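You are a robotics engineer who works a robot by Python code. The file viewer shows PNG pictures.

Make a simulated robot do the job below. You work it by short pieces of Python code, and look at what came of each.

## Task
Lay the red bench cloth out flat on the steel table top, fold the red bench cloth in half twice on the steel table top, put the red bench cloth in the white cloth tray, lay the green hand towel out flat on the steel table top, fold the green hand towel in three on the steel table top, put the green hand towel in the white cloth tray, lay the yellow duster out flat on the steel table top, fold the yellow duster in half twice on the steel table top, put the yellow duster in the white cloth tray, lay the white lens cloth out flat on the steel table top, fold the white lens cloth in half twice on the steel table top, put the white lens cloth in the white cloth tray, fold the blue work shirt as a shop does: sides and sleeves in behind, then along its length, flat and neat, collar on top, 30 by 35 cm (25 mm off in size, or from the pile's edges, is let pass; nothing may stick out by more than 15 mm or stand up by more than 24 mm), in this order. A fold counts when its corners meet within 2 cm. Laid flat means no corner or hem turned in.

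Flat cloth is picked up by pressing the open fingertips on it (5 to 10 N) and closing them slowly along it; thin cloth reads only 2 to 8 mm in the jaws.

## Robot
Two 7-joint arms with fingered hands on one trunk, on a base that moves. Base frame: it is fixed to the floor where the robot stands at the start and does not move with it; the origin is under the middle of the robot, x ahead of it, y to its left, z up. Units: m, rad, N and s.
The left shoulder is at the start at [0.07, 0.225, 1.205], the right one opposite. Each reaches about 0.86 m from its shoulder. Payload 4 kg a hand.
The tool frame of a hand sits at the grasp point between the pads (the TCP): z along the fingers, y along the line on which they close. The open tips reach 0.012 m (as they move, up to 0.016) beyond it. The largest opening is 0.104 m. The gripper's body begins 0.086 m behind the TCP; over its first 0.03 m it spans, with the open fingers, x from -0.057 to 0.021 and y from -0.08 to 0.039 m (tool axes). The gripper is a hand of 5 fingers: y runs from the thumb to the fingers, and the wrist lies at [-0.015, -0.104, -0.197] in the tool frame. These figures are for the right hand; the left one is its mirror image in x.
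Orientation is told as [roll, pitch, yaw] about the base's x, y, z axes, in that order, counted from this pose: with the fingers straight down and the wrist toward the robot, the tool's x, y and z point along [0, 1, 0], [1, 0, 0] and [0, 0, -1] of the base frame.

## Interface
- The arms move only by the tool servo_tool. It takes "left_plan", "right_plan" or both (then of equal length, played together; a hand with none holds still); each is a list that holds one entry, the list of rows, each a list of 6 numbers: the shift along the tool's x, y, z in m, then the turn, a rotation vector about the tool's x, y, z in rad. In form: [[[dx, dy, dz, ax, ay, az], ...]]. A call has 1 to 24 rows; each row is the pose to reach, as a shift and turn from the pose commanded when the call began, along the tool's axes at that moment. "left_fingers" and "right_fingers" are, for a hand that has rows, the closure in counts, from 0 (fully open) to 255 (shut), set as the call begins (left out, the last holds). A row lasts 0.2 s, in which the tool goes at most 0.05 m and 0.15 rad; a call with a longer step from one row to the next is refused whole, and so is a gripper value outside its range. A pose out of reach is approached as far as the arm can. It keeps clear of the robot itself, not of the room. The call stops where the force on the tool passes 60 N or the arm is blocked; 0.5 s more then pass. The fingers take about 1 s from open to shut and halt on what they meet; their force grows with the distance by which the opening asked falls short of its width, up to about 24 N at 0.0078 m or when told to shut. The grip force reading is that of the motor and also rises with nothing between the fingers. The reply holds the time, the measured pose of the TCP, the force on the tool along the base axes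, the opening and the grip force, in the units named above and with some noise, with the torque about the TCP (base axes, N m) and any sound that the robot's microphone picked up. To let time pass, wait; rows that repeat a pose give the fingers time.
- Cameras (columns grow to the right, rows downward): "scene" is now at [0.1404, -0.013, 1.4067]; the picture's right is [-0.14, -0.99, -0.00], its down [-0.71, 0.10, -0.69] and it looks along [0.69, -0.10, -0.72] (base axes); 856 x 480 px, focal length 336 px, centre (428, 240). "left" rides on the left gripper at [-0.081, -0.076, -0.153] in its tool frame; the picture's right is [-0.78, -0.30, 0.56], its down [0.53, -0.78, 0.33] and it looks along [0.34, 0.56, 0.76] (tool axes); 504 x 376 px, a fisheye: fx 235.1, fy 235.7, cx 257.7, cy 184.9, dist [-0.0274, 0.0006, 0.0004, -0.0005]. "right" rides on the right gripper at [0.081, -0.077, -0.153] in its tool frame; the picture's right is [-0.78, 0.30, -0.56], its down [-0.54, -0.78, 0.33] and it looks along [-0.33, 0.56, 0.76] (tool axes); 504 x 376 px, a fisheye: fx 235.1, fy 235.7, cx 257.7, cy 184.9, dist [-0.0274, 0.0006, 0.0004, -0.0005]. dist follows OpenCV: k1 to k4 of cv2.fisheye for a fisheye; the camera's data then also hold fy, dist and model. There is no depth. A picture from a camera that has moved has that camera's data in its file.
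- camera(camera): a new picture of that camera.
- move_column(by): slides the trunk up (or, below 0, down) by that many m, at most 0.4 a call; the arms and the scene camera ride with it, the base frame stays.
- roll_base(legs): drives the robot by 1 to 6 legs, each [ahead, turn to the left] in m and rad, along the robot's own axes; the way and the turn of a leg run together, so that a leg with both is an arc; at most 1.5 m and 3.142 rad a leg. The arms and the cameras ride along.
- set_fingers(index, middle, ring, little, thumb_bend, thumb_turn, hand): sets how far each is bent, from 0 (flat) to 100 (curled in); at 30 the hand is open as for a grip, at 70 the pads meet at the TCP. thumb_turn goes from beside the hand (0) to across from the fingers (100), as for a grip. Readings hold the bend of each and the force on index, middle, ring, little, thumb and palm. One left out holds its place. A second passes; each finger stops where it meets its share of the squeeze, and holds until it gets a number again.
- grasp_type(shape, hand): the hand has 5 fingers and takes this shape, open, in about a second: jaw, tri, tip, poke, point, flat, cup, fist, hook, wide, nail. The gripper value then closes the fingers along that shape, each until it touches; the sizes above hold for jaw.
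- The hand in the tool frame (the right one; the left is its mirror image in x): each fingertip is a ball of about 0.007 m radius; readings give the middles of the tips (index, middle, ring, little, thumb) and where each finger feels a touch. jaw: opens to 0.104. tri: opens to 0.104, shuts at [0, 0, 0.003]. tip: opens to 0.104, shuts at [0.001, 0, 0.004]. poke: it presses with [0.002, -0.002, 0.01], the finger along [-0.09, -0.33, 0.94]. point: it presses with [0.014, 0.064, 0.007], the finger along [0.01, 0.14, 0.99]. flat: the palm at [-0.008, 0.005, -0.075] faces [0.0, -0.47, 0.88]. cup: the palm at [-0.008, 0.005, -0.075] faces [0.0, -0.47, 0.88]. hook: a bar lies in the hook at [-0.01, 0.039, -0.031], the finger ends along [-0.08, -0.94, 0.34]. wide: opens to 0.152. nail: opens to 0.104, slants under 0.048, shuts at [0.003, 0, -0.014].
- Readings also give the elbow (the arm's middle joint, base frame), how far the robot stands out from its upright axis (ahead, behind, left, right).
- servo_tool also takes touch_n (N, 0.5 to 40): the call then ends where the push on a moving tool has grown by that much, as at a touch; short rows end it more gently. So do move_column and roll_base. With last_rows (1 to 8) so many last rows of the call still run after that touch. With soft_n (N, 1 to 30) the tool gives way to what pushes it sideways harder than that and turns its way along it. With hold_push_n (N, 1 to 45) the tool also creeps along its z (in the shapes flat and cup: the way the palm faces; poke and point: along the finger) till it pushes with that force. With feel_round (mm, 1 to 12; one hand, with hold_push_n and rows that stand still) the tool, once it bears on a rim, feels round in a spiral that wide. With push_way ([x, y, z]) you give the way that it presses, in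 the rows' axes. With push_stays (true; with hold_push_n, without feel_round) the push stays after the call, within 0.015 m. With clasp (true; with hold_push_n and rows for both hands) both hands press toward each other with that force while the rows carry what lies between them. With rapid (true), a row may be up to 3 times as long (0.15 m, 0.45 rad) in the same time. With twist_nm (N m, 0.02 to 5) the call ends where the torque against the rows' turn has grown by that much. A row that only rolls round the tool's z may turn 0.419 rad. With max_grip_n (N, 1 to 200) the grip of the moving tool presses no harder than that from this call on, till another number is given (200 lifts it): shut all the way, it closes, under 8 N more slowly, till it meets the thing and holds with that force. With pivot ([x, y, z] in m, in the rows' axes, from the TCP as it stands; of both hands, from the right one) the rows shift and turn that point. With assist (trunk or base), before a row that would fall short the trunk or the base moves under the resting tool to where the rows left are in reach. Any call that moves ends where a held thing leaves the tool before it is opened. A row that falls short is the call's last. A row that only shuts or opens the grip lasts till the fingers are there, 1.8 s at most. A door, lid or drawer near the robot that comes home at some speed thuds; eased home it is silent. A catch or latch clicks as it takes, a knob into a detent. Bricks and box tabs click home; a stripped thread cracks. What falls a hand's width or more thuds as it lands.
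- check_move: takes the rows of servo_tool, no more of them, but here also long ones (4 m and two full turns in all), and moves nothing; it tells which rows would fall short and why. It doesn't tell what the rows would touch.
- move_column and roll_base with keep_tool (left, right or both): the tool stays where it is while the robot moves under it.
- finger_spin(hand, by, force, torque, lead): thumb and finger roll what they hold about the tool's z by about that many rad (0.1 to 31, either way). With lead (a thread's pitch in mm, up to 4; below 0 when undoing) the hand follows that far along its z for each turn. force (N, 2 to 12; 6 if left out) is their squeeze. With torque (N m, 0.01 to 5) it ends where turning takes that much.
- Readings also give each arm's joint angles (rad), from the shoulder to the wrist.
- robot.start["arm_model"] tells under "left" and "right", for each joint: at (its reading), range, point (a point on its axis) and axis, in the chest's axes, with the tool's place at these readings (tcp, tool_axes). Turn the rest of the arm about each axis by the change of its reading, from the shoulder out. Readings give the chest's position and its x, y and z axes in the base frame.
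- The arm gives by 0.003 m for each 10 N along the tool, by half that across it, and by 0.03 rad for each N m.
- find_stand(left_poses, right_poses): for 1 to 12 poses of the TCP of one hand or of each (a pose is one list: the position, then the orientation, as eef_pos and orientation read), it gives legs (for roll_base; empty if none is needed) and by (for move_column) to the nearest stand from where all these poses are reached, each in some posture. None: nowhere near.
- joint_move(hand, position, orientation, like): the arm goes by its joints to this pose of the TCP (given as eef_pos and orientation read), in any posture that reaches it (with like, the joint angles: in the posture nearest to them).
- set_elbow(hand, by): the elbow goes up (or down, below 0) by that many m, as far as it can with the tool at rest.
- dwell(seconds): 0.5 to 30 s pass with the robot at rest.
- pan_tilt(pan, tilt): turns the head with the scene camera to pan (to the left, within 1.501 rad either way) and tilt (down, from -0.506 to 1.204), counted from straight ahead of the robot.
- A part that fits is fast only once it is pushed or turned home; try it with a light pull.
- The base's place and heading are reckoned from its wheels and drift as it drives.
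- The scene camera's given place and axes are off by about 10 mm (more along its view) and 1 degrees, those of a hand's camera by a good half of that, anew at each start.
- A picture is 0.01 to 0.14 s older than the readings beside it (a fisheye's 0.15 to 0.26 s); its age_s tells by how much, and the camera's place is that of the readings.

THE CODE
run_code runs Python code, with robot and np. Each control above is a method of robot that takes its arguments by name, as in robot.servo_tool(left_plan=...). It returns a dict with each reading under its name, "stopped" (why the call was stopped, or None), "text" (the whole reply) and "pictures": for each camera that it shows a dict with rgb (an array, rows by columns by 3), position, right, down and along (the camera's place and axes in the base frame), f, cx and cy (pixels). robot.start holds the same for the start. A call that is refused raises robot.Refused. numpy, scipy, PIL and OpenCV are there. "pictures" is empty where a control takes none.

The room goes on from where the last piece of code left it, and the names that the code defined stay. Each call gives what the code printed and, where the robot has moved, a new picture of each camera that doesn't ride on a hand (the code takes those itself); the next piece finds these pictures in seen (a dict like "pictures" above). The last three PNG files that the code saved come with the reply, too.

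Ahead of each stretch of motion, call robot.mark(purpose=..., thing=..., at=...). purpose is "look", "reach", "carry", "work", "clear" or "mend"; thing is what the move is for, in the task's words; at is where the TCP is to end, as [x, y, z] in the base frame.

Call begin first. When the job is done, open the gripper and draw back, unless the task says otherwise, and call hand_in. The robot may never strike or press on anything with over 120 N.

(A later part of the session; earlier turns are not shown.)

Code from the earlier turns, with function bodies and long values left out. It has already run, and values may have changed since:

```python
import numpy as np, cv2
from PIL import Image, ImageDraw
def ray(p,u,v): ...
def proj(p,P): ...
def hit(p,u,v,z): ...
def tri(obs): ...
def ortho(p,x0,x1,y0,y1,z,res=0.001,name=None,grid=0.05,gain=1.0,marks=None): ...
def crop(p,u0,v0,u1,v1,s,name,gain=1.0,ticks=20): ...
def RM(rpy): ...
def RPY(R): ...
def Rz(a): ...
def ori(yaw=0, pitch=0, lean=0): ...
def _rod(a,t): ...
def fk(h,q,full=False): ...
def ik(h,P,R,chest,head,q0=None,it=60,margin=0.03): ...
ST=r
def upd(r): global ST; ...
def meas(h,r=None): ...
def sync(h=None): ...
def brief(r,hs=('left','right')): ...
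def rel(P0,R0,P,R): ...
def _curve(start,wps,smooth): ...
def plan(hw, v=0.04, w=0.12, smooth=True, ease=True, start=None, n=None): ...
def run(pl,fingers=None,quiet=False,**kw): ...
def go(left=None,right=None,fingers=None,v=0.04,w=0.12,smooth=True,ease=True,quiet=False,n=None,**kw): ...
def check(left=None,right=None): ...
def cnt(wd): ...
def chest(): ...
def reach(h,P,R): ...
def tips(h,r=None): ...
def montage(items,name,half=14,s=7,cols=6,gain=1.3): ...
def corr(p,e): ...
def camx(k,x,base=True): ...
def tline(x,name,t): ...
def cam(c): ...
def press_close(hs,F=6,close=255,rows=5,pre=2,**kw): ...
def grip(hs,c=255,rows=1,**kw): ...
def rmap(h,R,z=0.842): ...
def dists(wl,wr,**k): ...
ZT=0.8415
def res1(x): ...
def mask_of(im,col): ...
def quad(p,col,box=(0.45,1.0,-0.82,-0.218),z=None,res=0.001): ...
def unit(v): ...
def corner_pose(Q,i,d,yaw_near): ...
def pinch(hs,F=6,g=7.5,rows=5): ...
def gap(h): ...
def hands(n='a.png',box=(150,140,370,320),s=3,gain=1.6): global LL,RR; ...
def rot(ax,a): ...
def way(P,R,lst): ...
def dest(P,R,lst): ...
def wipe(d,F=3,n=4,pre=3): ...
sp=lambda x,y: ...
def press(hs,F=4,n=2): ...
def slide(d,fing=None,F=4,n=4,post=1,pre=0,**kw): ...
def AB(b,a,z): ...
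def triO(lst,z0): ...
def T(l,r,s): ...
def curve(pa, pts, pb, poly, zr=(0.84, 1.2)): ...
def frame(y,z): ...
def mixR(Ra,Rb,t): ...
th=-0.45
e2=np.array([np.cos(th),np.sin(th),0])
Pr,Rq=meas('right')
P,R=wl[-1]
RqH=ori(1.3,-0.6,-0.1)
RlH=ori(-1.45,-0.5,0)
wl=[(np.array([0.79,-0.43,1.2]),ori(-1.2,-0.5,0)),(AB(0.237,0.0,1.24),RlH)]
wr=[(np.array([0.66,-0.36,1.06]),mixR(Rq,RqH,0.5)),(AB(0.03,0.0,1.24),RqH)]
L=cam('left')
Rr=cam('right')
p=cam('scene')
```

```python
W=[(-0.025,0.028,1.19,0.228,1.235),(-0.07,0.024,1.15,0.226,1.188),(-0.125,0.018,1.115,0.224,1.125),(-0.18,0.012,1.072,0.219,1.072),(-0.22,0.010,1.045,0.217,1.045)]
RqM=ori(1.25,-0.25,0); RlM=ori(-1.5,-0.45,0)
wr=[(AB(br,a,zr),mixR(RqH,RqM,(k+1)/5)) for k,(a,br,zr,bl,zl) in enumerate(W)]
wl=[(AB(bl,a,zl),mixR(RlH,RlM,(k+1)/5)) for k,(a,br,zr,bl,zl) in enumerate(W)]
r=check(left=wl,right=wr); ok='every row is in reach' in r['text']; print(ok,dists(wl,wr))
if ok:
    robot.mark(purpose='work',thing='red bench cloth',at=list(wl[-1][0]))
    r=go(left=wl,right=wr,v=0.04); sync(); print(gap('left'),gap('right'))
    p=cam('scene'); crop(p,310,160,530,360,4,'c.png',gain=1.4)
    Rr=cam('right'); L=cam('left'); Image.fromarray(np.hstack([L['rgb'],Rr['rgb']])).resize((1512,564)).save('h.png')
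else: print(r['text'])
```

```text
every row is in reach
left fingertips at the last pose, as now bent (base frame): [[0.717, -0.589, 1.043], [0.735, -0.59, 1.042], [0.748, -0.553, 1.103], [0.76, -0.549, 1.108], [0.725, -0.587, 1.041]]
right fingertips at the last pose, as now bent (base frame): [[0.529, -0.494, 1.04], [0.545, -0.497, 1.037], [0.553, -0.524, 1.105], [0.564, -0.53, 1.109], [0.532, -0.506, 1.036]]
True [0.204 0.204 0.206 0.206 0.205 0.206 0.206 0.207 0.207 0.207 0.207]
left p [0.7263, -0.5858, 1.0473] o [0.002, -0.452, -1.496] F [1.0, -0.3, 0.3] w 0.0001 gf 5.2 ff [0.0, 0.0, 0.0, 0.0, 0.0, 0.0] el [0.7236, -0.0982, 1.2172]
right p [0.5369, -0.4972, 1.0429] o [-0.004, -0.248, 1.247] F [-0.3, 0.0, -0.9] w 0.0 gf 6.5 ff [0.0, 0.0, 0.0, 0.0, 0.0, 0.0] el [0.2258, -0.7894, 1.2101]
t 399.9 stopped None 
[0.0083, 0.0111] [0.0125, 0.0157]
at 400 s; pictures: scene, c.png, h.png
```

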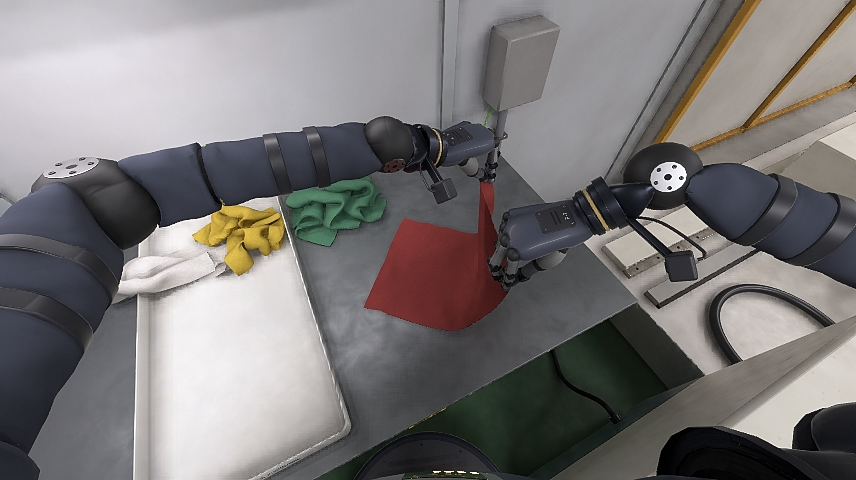

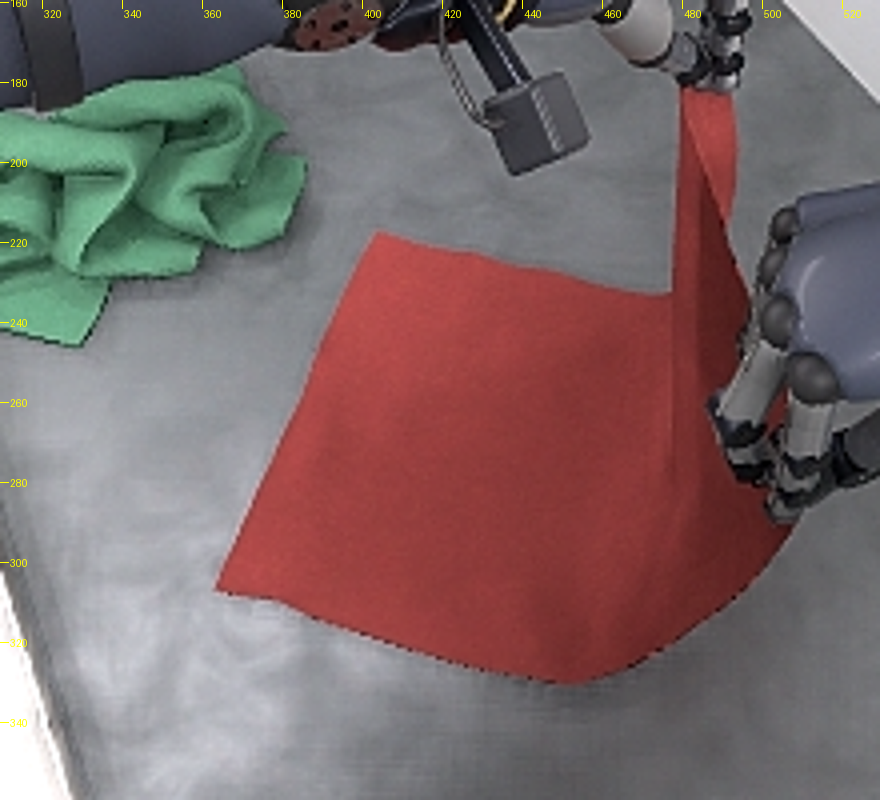

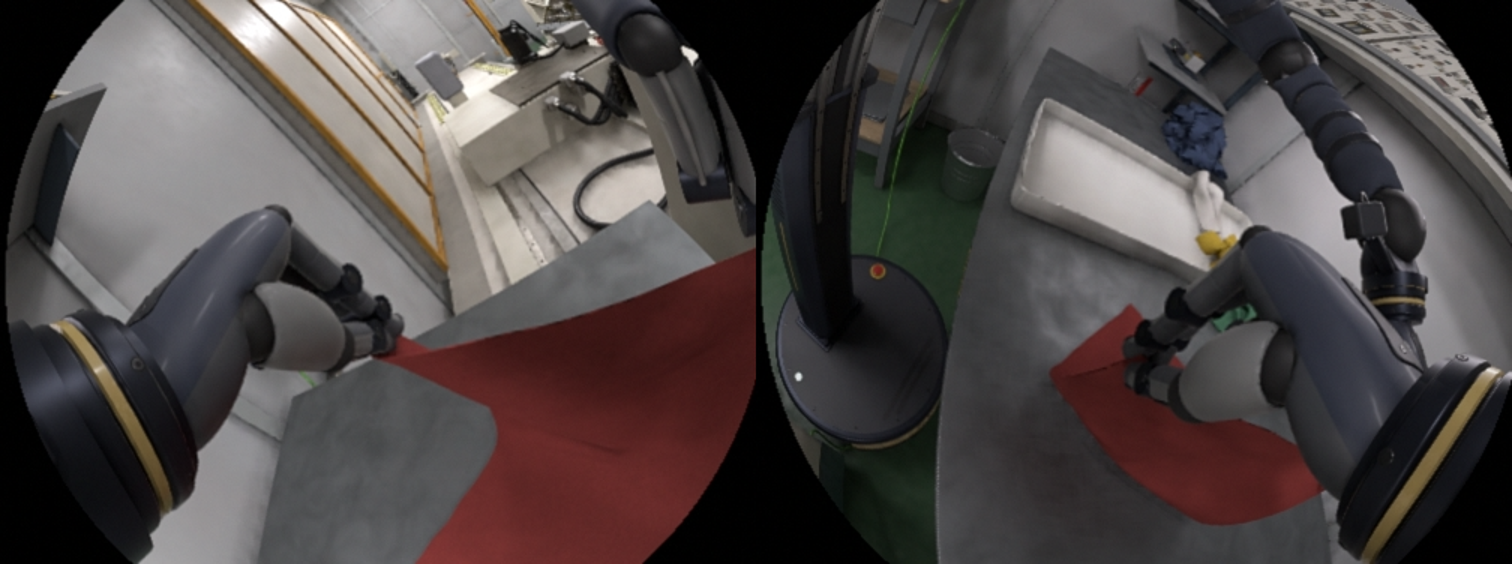

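```python
p=cam('scene')
z=ZT+0.002
N=hit(p,363.5,307,z); F_=hit(p,404,217.5,z); n2=hit(p,430,326,z); f2=hit(p,465,232,z)
print(N,F_,np.linalg.norm(F_-N),np.arctan2(*(F_-N)[1::-1]),np.arctan2(*(N-n2)[1::-1])-np.pi/2,np.arctan2(*(F_-f2)[1::-1])-np.pi/2,n2,f2)
ortho(p,0.5,0.95,-0.68,-0.22,z,res=0.0005,name='o.png',gain=1.3)
```

```text
[ 0.6903 -0.3027  0.8435] [ 0.8677 -0.4722  0.8435] 0.24538466618892038 -0.7625701716536648 -0.7578883859367693 -0.7670883552347483 [ 0.5941 -0.4044  0.8435] [ 0.7623 -0.5816  0.8435]
at 400 s; pictures: o.png
```

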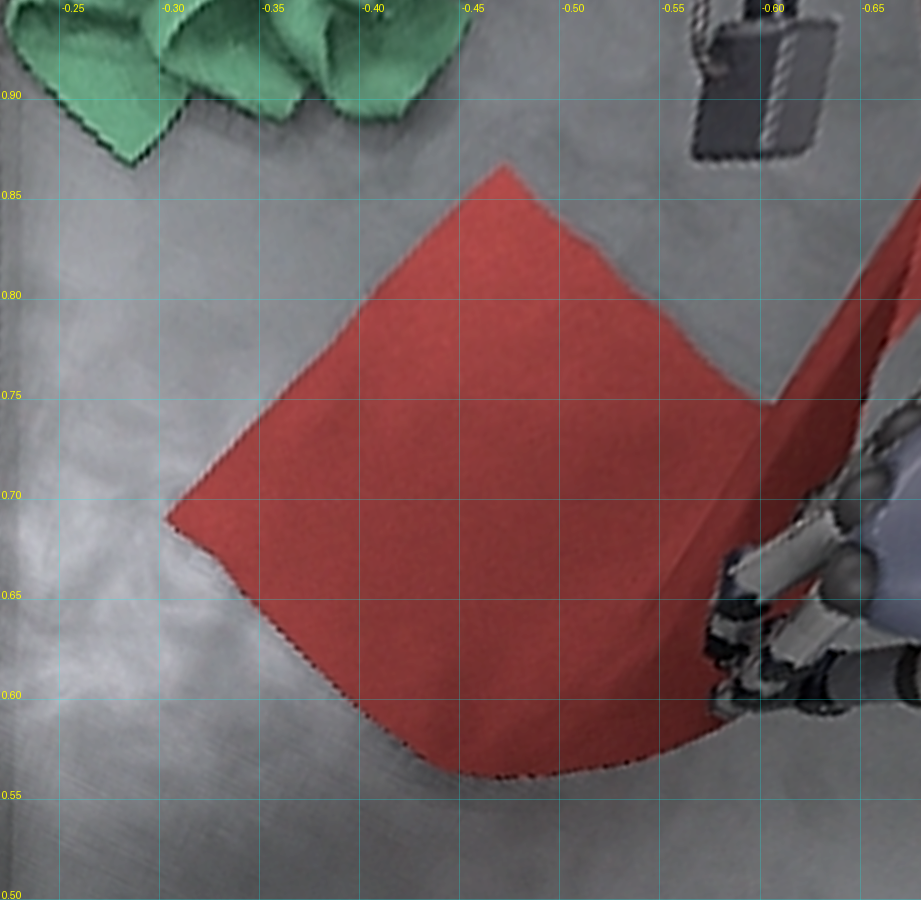

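```python
th=-0.762; e2=np.array([np.cos(th),np.sin(th),0]); u=np.array([-e2[1],e2[0],0]); A=np.array([0.6903,-0.3027,ZT])
W=[(-0.205,-0.195,1.02),(-0.16,-0.155,0.975),(-0.115,-0.11,0.93),(-0.075,-0.068,0.895)]
RqE=ori(0.85,0.35,0); RlE=ori(-1.8,-0.45,0)
wr=[(AB(0.016,ar,z),mixR(RqM,RqE,(k+1)/4)) for k,(ar,al,z) in enumerate(W)]
wl=[(AB(0.233,al,z),mixR(RlM,RlE,(k+1)/4)) for k,(ar,al,z) in enumerate(W)]
r=check(left=wl,right=wr); ok='every row is in reach' in r['text']; print(ok,dists(wl,wr))
if ok:
    robot.mark(purpose='work',thing='red bench cloth',at=list(wl[-1][0]))
    r=go(left=wl,right=wr,v=0.03); sync(); print(gap('left'),gap('right'),ST['left_force'])
    p=cam('scene'); Rr=cam('right'); L=cam('left')
    ortho(p,0.5,0.95,-0.68,-0.22,ZT+0.008,res=0.0005,name='o.png',gain=1.3)
    Image.fromarray(np.hstack([L['rgb'],Rr['rgb']])).resize((1512,564)).save('h.png')
else: print(r['text'])
```

```text
every row is in reach
left fingertips at the last pose, as now bent (base frame): [[0.803, -0.513, 0.891], [0.82, -0.52, 0.89], [0.844, -0.488, 0.951], [0.856, -0.489, 0.955], [0.811, -0.514, 0.889]]
right fingertips at the last pose, as now bent (base frame): [[0.642, -0.363, 0.892], [0.655, -0.373, 0.888], [0.68, -0.37, 0.958], [0.69, -0.378, 0.962], [0.641, -0.376, 0.895]]
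True [0.211 0.215 0.218 0.217 0.217 0.217 0.217 0.217 0.217]
left p [0.8116, -0.5126, 0.8928] o [-0.002, -0.452, -1.802] F [-1.9, 1.0, 0.5] w 0.0001 gf 5.7 ff [0.0, 0.1, 0.0, 0.1, 0.1, 0.0] el [0.6748, -0.1156, 1.1069]
right p [0.6484, -0.3692, 0.8964] o [-0.001, 0.35, 0.852] F [1.9, -1.8, 0.1] w 0.0 gf 6.5 ff [0.0, 0.1, 0.0, 0.0, 0.0, 0.0] el [0.4555, -0.6539, 1.1125]
t 402.6 stopped None 
[0.0088, 0.0111] [0.0138, 0.0152] [-1.9, 1.0, 0.5]
at 403 s; pictures: scene, o.png, h.png
```

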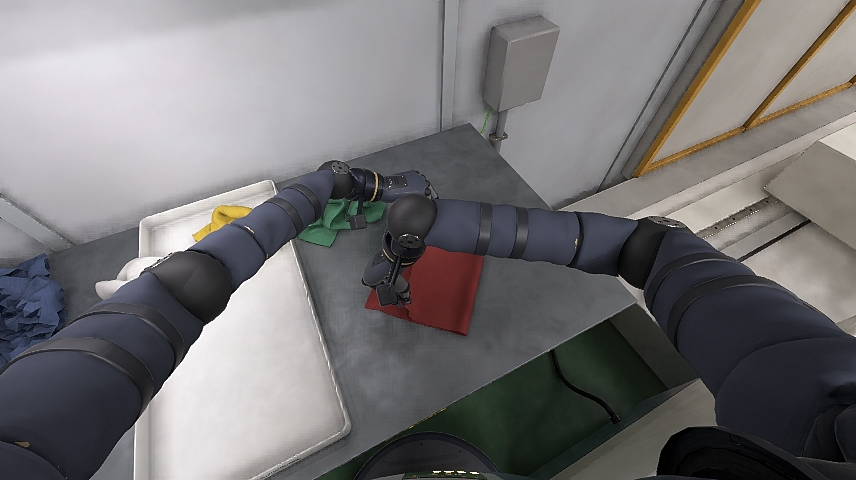

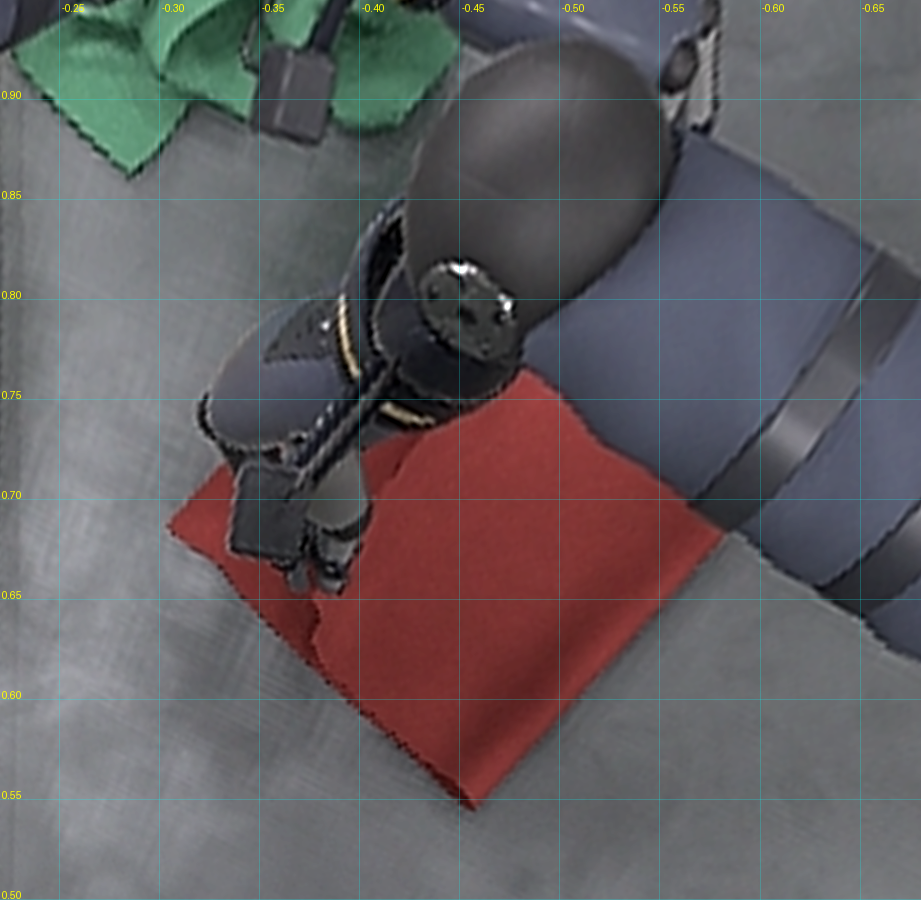

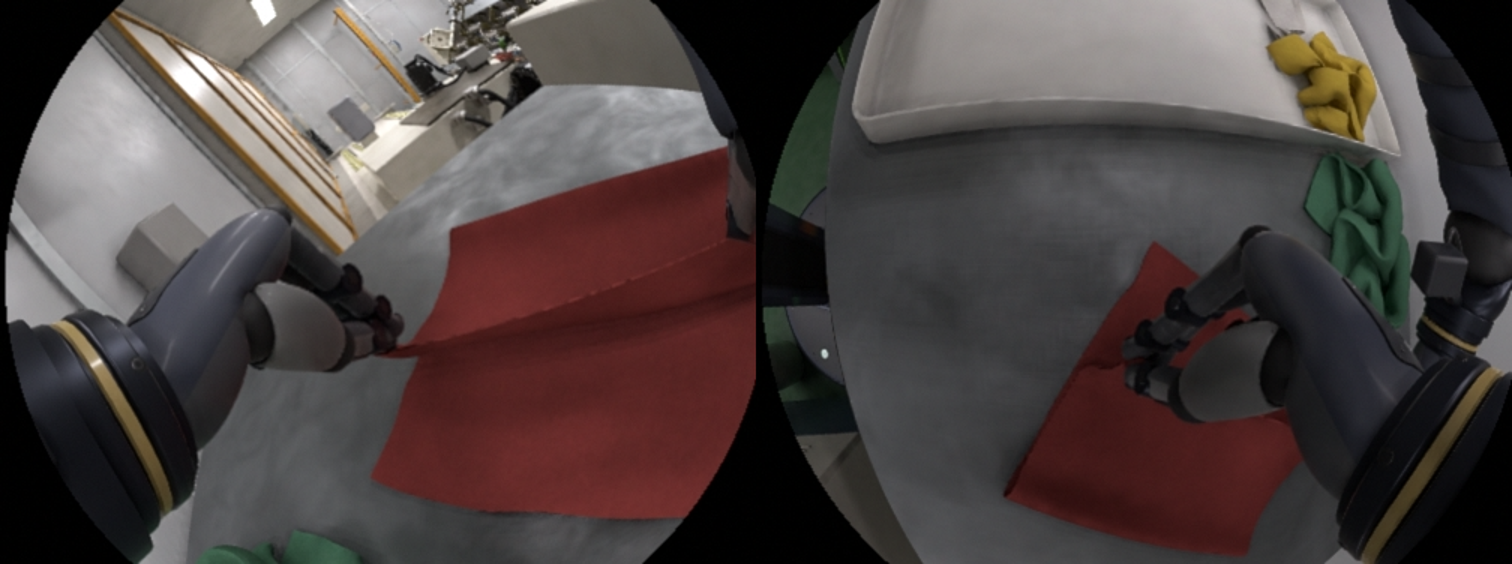

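```python
RqE=ori(0.85,0.5,0); RlE=ori(-1.8,-0.55,0)
r=go(left=[(AB(0.232,-0.045,0.882),RlE),(AB(0.232,-0.024,0.875),RlE)],right=[(AB(0.0175,-0.052,0.882),RqE),(AB(0.0175,-0.031,0.875),RqE)],v=0.025); sync()
p=cam('scene'); Rr=cam('right'); L=cam('left')
def orthoF(p,b0,b1,a0,a1,z,res=0.0005,name='o.png',gain=1.3,grid=0.02):
    # picture in the cloth frame (A,e2,u): up = e2, left = u
    bs=np.arange(b1,b0,-res); as_=np.arange(a1,a0,-res); Bm,Am=np.meshgrid(bs,as_,indexing='ij')
    P=A[None,None]+Bm[...,None]*e2+Am[...,None]*u; P[...,2]=z
    uv=np.asarray(proj(p,P.reshape(-1,3))); 
    if uv.shape[0]==2 and uv.shape[1]!=2: uv=uv.T
    uv=uv.reshape(*Bm.shape,2).astype(np.float32)
    im=cv2.remap(np.asarray(p['rgb']),uv[...,0],uv[...,1],cv2.INTER_CUBIC); raw=im.copy()
    if name:
        im=np.clip(im*gain,0,255).astype(np.uint8); ov=im.copy()
        for b in np.arange(np.ceil(b0/grid)*grid,b1,grid):
            r_=int((b1-b)/res); cv2.line(ov,(0,r_),(im.shape[1],r_),(0,255,255),1)
        for a in np.arange(np.ceil(a0/grid)*grid,a1,grid):
            c=int((a1-a)/res); cv2.line(ov,(c,0),(c,im.shape[0]),(0,255,255),1)
        im=cv2.addWeighted(im,0.85,ov,0.15,0)
        for b in np.arange(np.ceil(b0/grid)*grid,b1,grid): cv2.putText(im,'%d'%round(b*100),(2,int((b1-b)/res)-2),0,0.4,(255,255,0),1)
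        for a in np.arange(np.ceil(a0/grid)*grid,a1,grid): cv2.putText(im,'%d'%round(a*100),(int((a1-a)/res)+2,12),0,0.4,(255,255,0),1)
        Image.fromarray(im).save(name)
    return raw
orthoF(Rr,-0.04,0.29,-0.25,0.05,ZT+0.008,res=0.0004,name='r.png',gain=1.7)
orthoF(L,-0.04,0.29,-0.25,0.05,ZT+0.008,res=0.0004,name='l.png',gain=1.5)
orthoF(p,-0.04,0.29,-0.25,0.05,ZT+0.008,res=0.0004,name='o.png',gain=1.5)
```

```text
left p [0.8423, -0.4834, 0.8748] o [0.002, -0.549, -1.801] F [-0.3, -0.2, -0.3] w 0.0001 gf 5.7 ff [0.0, 0.0, 0.0, 0.0, 0.1, 0.1] el [0.6662, -0.1291, 1.1091]
right p [0.6829, -0.3372, 0.873] o [0.003, 0.502, 0.852] F [0.1, -1.0, 1.6] w 0.0 gf 6.1 ff [0.1, 0.0, 0.0, 0.0, 0.1, 0.0] el [0.499, -0.5856, 1.1142]
t 404.2 stopped None
at 404 s; pictures: scene, r.png, l.png, o.png
```

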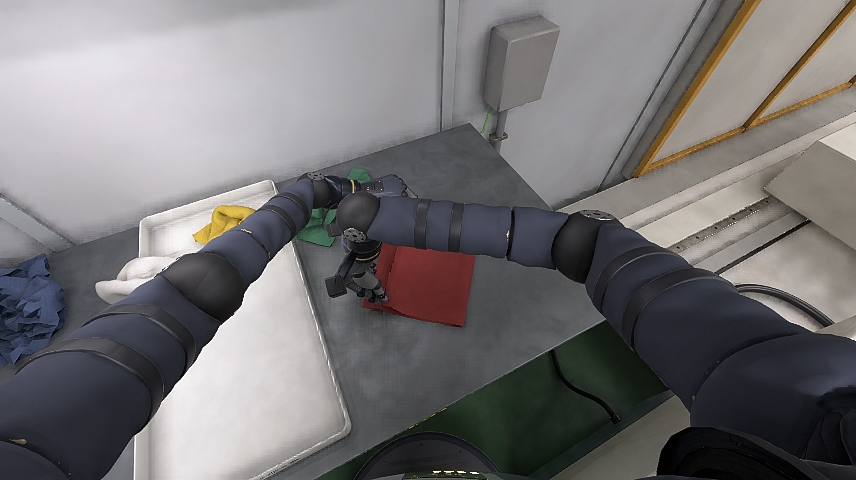

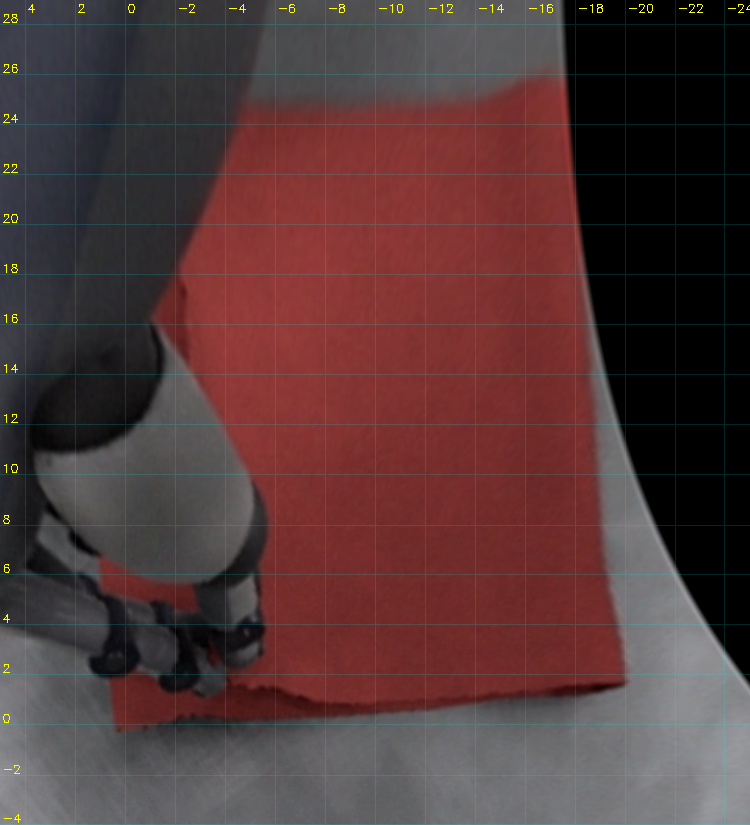

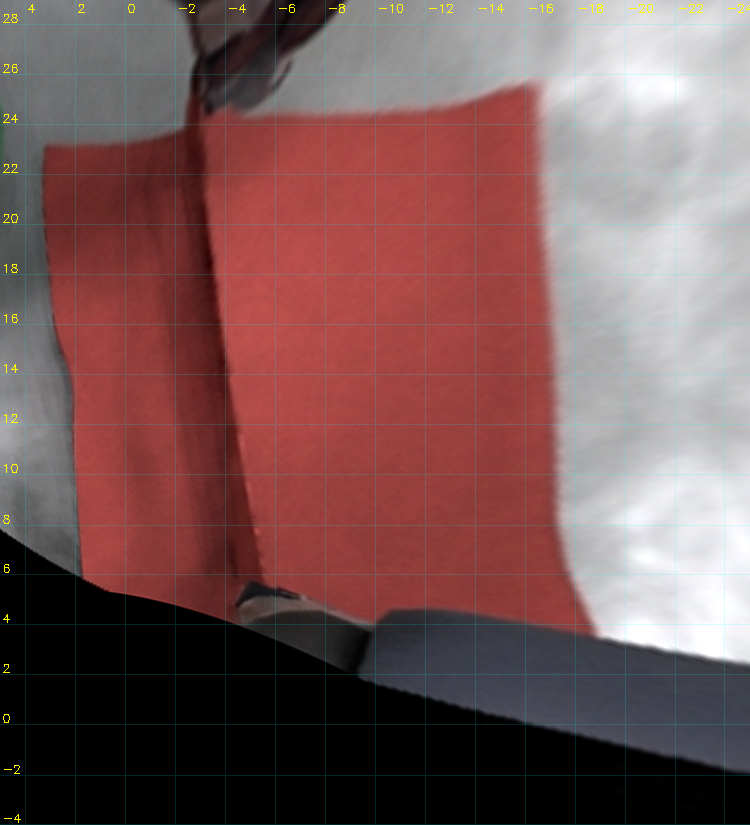

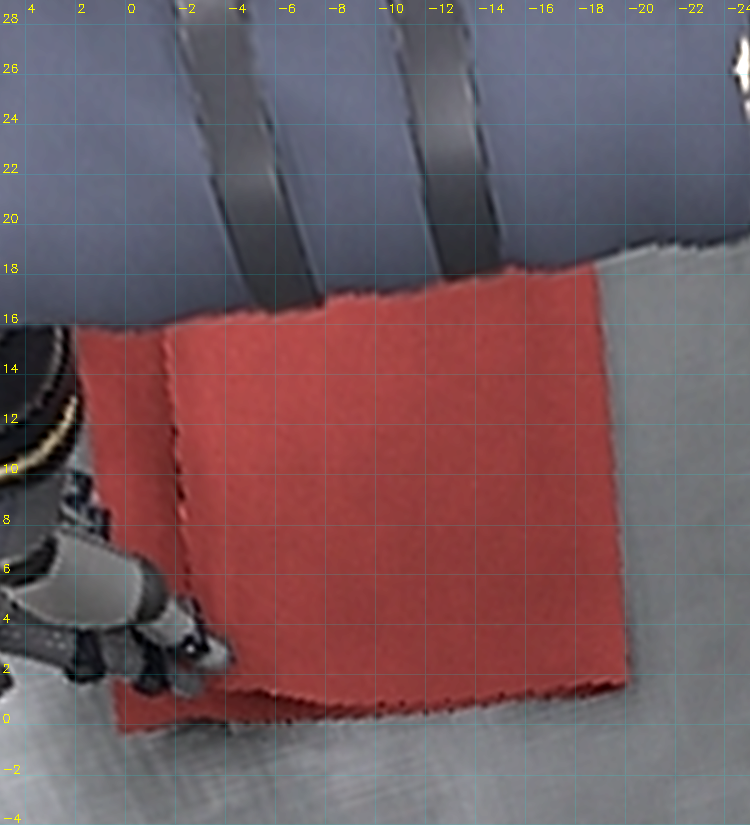

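```python
def ba(P): return np.round([(P-A)@e2,(P-A)@u,P[2]-ZT],4)
def TF(lst,z0):
    return tri([(p_,*proj(p_,AB(b,a,z0))) for p_,b,a in lst])
z0=ZT+0.008
for nm,l in [('nearspine',[(Rr,0.016,-0.2005),(p,0.016,-0.2015)]),('nearcorner',[(Rr,-0.003,0.003),(p,-0.004,0.003)])]:
    P,res=TF(l,z0); print(nm,ba(P),res)
print('farcorner',ba(hit(L,*proj(L,AB(0.232,0.032,z0)),ZT+0.002)))
for z in [0.008,0.014,0.02]: print('farspine',ba(hit(L,*proj(L,AB(0.257,-0.165,z0)),ZT+z)),ba(hit(Rr,*proj(Rr,AB(0.262,-0.177,z0)),ZT+z)))
print([ba(t) for t in tips('left')[[0,1,4]]],[ba(t) for t in tips('right')[[0,1,4]]])
crop(L,200,150,400,330,5,'l.png',gain=1.6); crop(Rr,140,170,320,350,5,'r.png',gain=1.9)
```

```text
nearspine [ 0.0164 -0.2015  0.0069] [0.0, 0.0]
nearcorner [-0.0032  0.0032  0.0071] [0.0005, 0.0005]
farcorner [0.2402 0.0302 0.002 ]
farspine [ 0.257 -0.165  0.008] [ 0.262 -0.177  0.008]
farspine [ 0.2474 -0.1527  0.014 ] [ 0.2519 -0.1723  0.014 ]
farspine [ 0.2379 -0.1403  0.02  ] [ 0.2417 -0.1675  0.02  ]
[array([ 0.2271, -0.0312,  0.0308]), array([ 0.2442, -0.024 ,  0.0296]), array([ 0.2333, -0.0256,  0.0281])] [array([ 0.0105, -0.0321,  0.0291]), array([ 0.0268, -0.0313,  0.0253]), array([ 0.0195, -0.0415,  0.0338])]
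at 404 s; pictures: l.png, r.png
```

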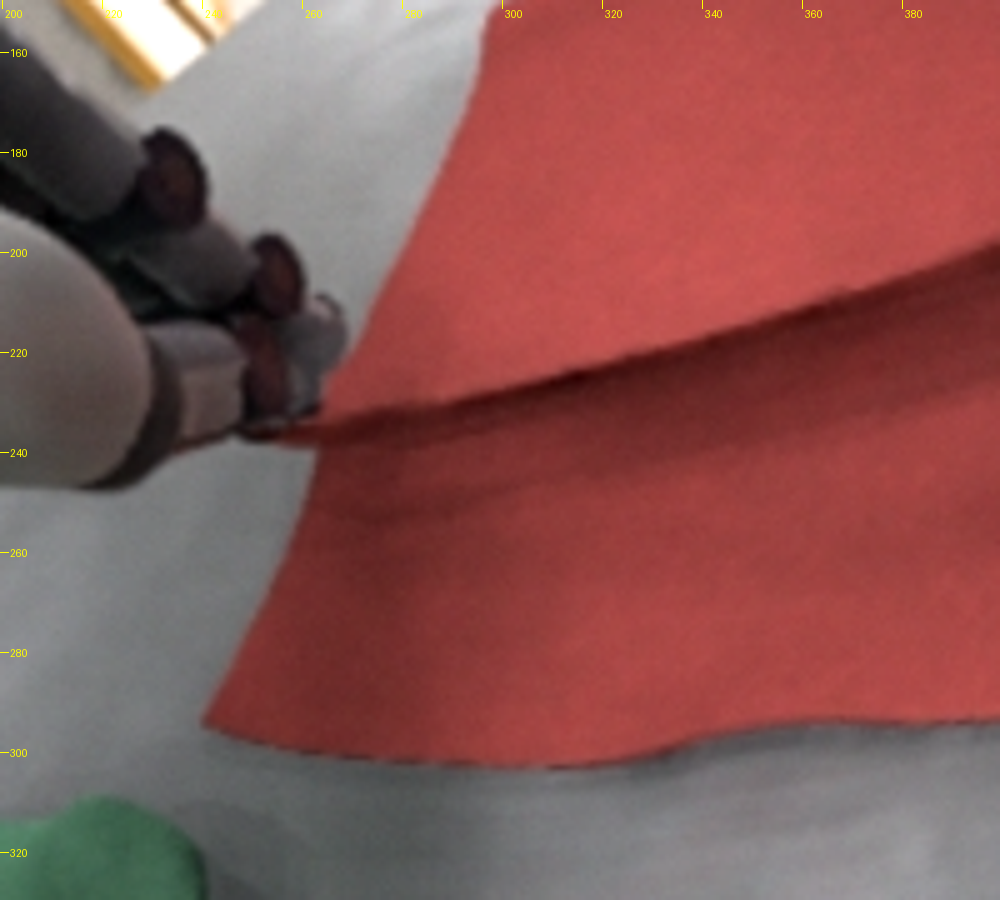

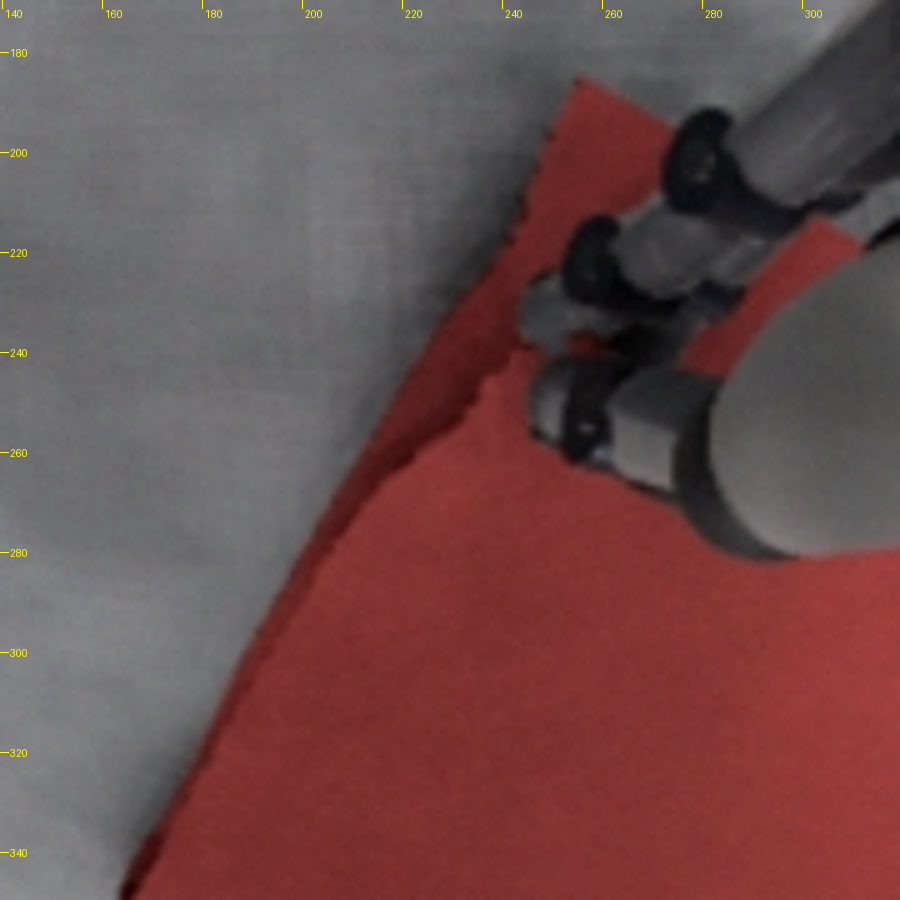

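```python
A=AB(-0.003,0.003,ZT); th=-0.762+0.105; e2=np.array([np.cos(th),np.sin(th),0]); u=np.array([-e2[1],e2[0],0])
print(ba(meas('left')[0]),ba(meas('right')[0]))
RqE=ori(0.92,0.3,0); RlE=ori(-1.8,-0.5,0)
W=[(-0.075,0.075),(-0.092,0.115),(-0.078,0.122)]
r=go(left=[(AB(0.232,a-0.004,ZT+h),RlE) for a,h in W],right=[(AB(0.017,a,ZT+h),RqE) for a,h in W],v=0.025); sync()
p=cam('scene'); Rr=cam('right'); L=cam('left')
orthoF(Rr,-0.04,0.29,-0.25,0.05,ZT+0.008,res=0.0004,name='r.png',gain=1.7)
orthoF(L,-0.04,0.29,-0.25,0.05,ZT+0.002,res=0.0004,name='l.png',gain=1.5)
orthoF(p,-0.04,0.29,-0.25,0.05,ZT+0.008,res=0.0004,name='o.png',gain=1.5)
```

```text
[ 0.2334 -0.0535  0.0333] [ 0.0179 -0.0351  0.0315]
left p [0.8244, -0.5029, 0.9641] o [0.002, -0.503, -1.799] F [-0.5, -0.3, 0.2] w 0.0001 gf 6.3 ff [0.1, 0.0, 0.1, 0.0, 0.0, 0.1] el [0.6947, -0.0825, 1.1321]
right p [0.655, -0.3708, 0.9616] o [-0.002, 0.295, 0.918] F [0.3, 0.2, -0.4] w 0.0 gf 5.9 ff [0.1, 0.1, 0.1, 0.0, 0.1, 0.1] el [0.4634, -0.6652, 1.1392]
t 406.7 stopped None
at 407 s; pictures: scene, r.png, l.png, o.png
```

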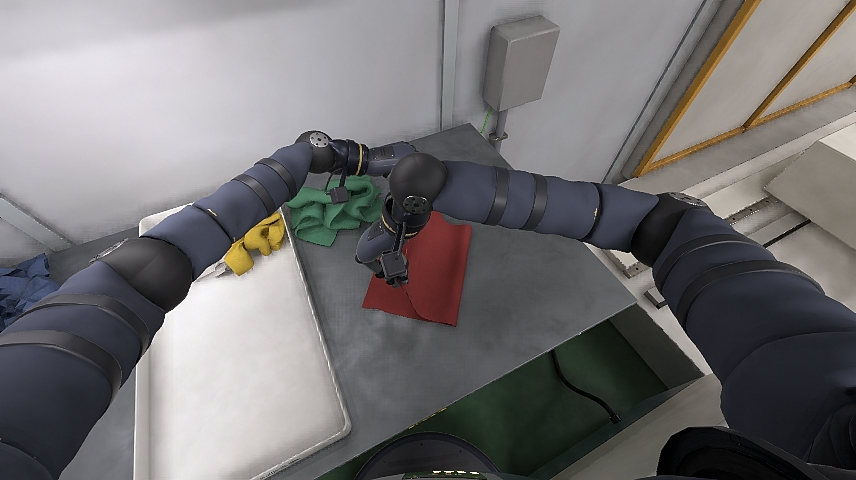

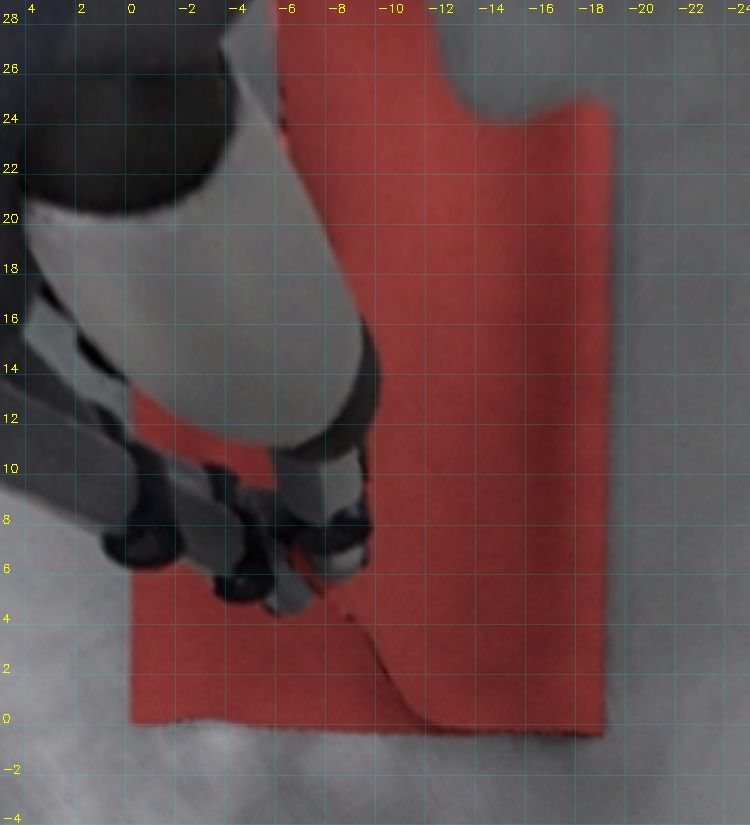

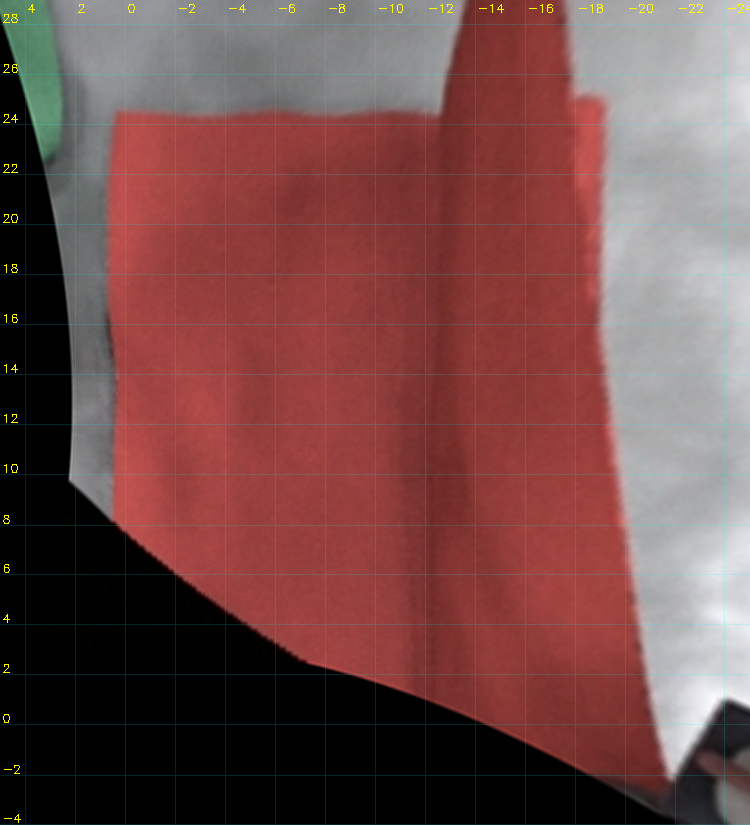

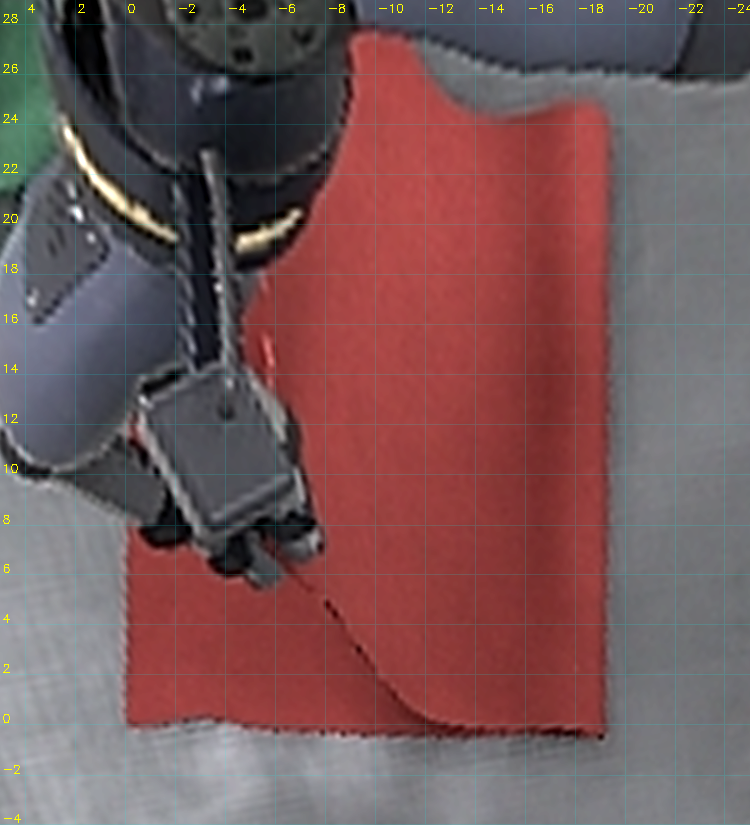

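```python
RqE=ori(0.92,0.55,0); RlE=ori(-1.85,-0.55,0)
W=[(-0.068,-0.072,0.092),(-0.046,-0.052,0.055),(-0.024,-0.030,0.031),(-0.015,-0.020,0.024)]
Rq0=meas('right')[1]
r=go(left=[(AB(0.233,al,ZT+h),RlE) for ar,al,h in W],right=[(AB(0.0165,ar,ZT+h),mixR(Rq0,RqE,(k+1)/4)) for k,(ar,al,h) in enumerate(W)],v=0.022); sync()
p=cam('scene'); Rr=cam('right'); L=cam('left')
orthoF(Rr,-0.04,0.29,-0.25,0.05,ZT+0.006,res=0.0004,name='r.png',gain=1.7)
orthoF(L,-0.04,0.29,-0.25,0.05,ZT+0.002,res=0.0004,name='l.png',gain=1.5)
hands('h.png')
```

```text
SHORT left 0.0209 0.006
left p [0.8514, -0.4689, 0.8783] o [0.0, -0.549, -1.856] F [-0.8, 1.6, -0.3] w 0.0001 gf 5.8 ff [0.1, 0.0, 0.0, 0.0, 0.0, 0.0] el [0.6681, -0.1749, 1.1386]
right p [0.6903, -0.3204, 0.8719] o [0.008, 0.515, 0.921] F [1.5, -2.1, 0.3] w 0.0 gf 6.1 ff [0.1, 0.0, 0.0, 0.0, 0.0, 0.0] el [0.5132, -0.5684, 1.1189]
t 408.5 stopped None
at 409 s; pictures: scene, r.png, l.png, h.png
```

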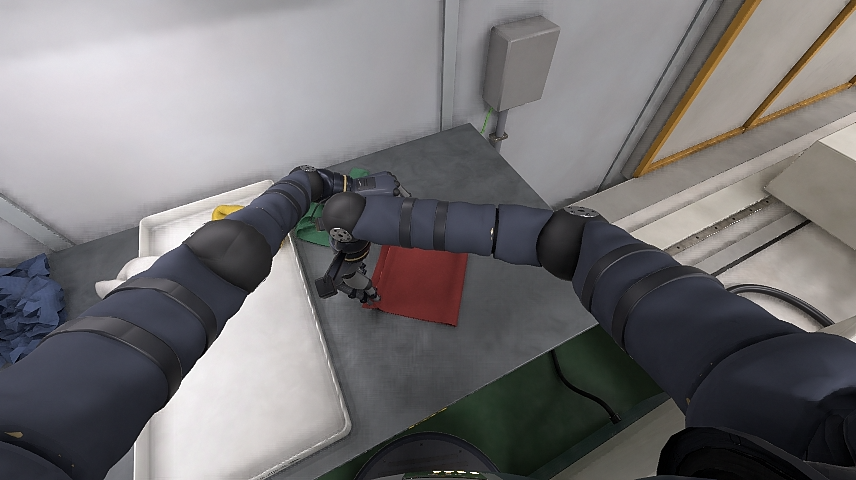

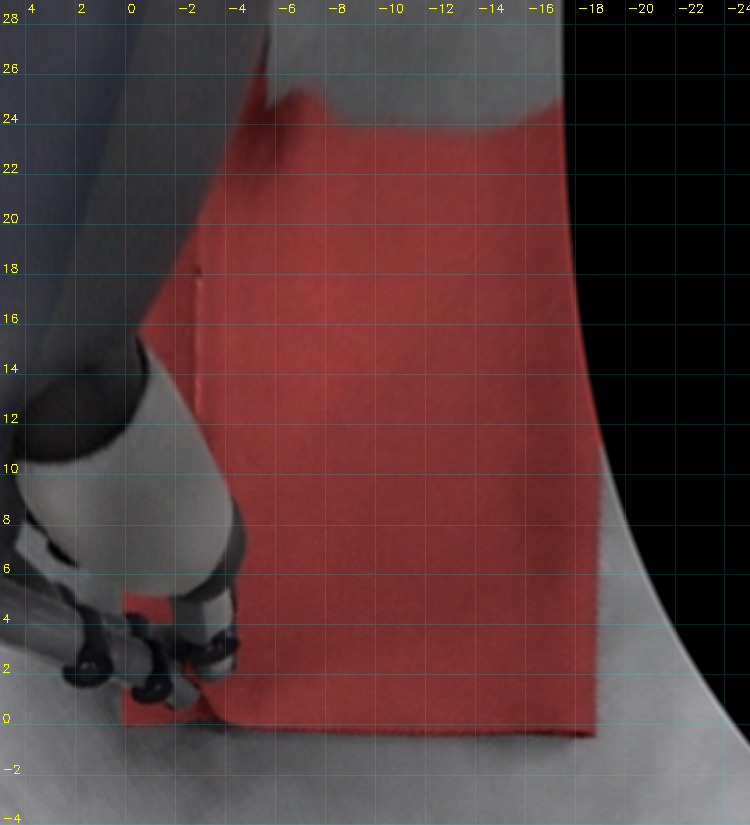

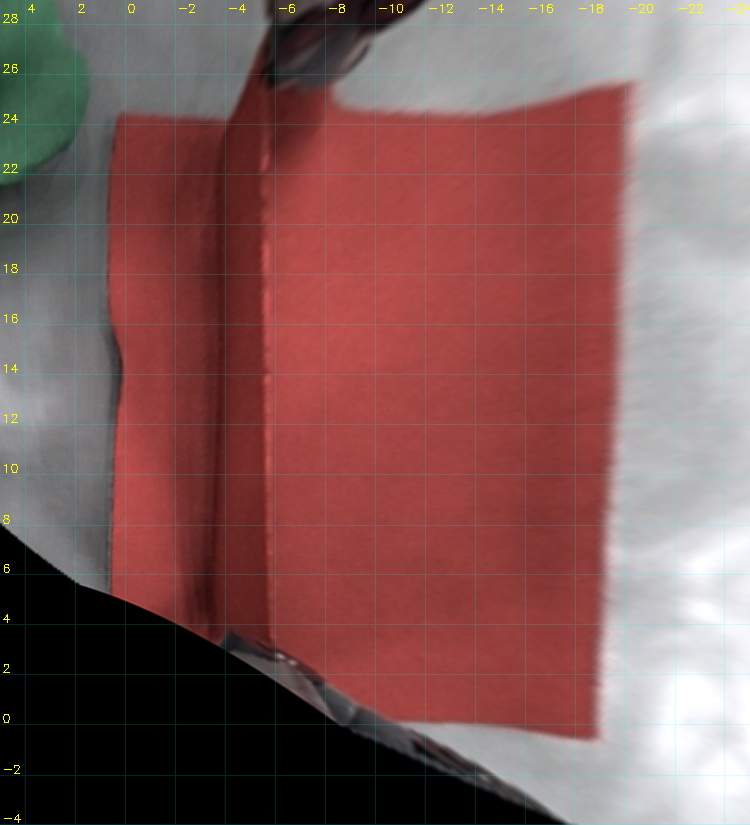

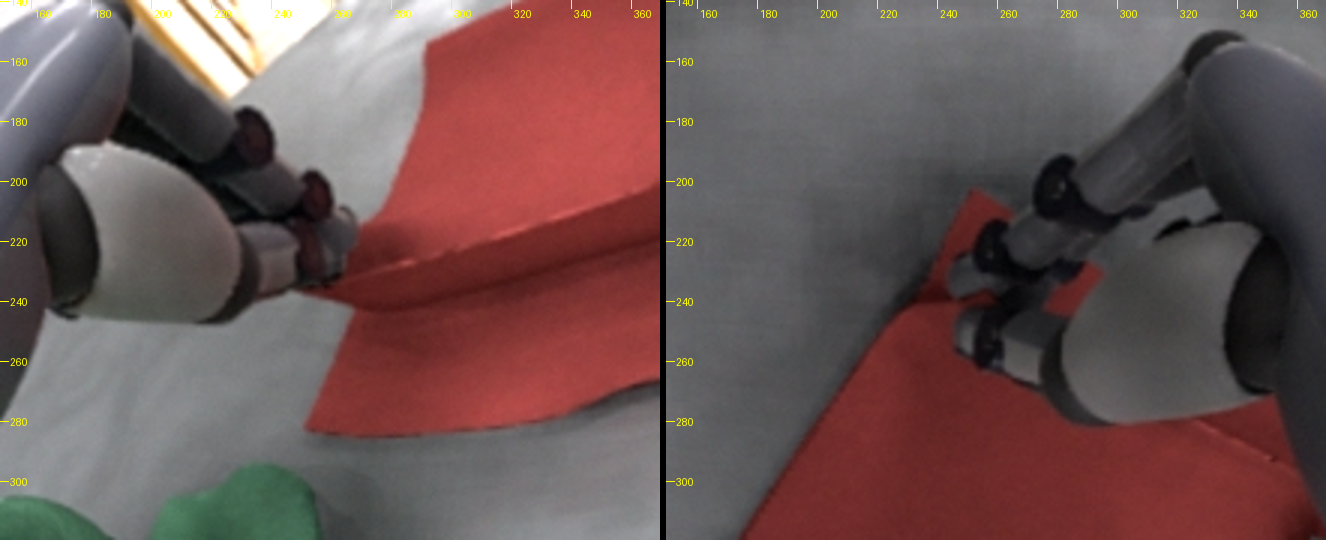

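```python
Pl,Rl=meas('left'); Pr,Rq=meas('right'); print(ba(Pl),ba(Pr))
robot.mark(purpose='clear',thing='red bench cloth',at=list(Pr+[0,0,0.05]))
r=grip(['left','right'],{'left':cnt(0.010),'right':cnt(0.022)},rows=2); sync()
hands('h0.png')
r=go(left=[(Pl+u*0.018+np.array([0,0,-0.002]),Rl),(Pl+u*0.035+np.array([0,0,0.02]),Rl),(Pl+u*0.035+np.array([0,0,0.045]),Rl)],
     right=[(Pr+u*0.004-e2*0.008+np.array([0,0,0.012]),ori(0.92,0.35,0)),(Pr-e2*0.02+np.array([0,0,0.035]),ori(0.9,0.15,0)),(Pr-e2*0.02-u*0.03+np.array([0,0,0.06]),ori(0.8,0,0))],v=0.025); sync()
p=cam('scene'); Rr=cam('right'); L=cam('left')
orthoF(Rr,-0.04,0.29,-0.25,0.05,ZT+0.005,res=0.0004,name='r.png',gain=1.7)
orthoF(L,-0.04,0.29,-0.25,0.05,ZT+0.003,res=0.0004,name='l.png',gain=1.5)
```

```text
[ 0.2317 -0.0365  0.0368] [ 0.0135 -0.0173  0.0304]
left p [0.8508, -0.4706, 0.8794] o [0.0, -0.547, -1.856] F [0.6, 0.9, -0.7] w 0.0103 gf 0.0 ff [0.0, 0.0, 0.0, 0.0, 0.0, 0.1] el [0.6674, -0.1809, 1.1407]
right p [0.6908, -0.321, 0.8731] o [0.007, 0.511, 0.92] F [-0.5, 1.5, -1.1] w 0.021 gf 0.1 ff [0.0, 0.0, 0.1, 0.1, 0.0, 0.0] el [0.5106, -0.5653, 1.1163]
t 411.1 stopped None 
left p [0.8706, -0.4395, 0.9223] o [0.0, -0.547, -1.856] F [-0.8, 0.4, -0.2] w 0.0103 gf 0.0 ff [0.0, 0.0, 0.0, 0.0, 0.0, 0.0] el [0.6861, -0.0989, 1.124]
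right p [0.6569, -0.3331, 0.9299] o [-0.005, 0.005, 0.802] F [0.3, -0.3, -0.2] w 0.021 gf 0.0 ff [0.0, 0.1, 0.1, 0.0, 0.0, 0.0] el [0.4218, -0.6706, 1.0946]
t 413.0 stopped None
at 413 s; pictures: scene, h0.png, r.png, l.png
```

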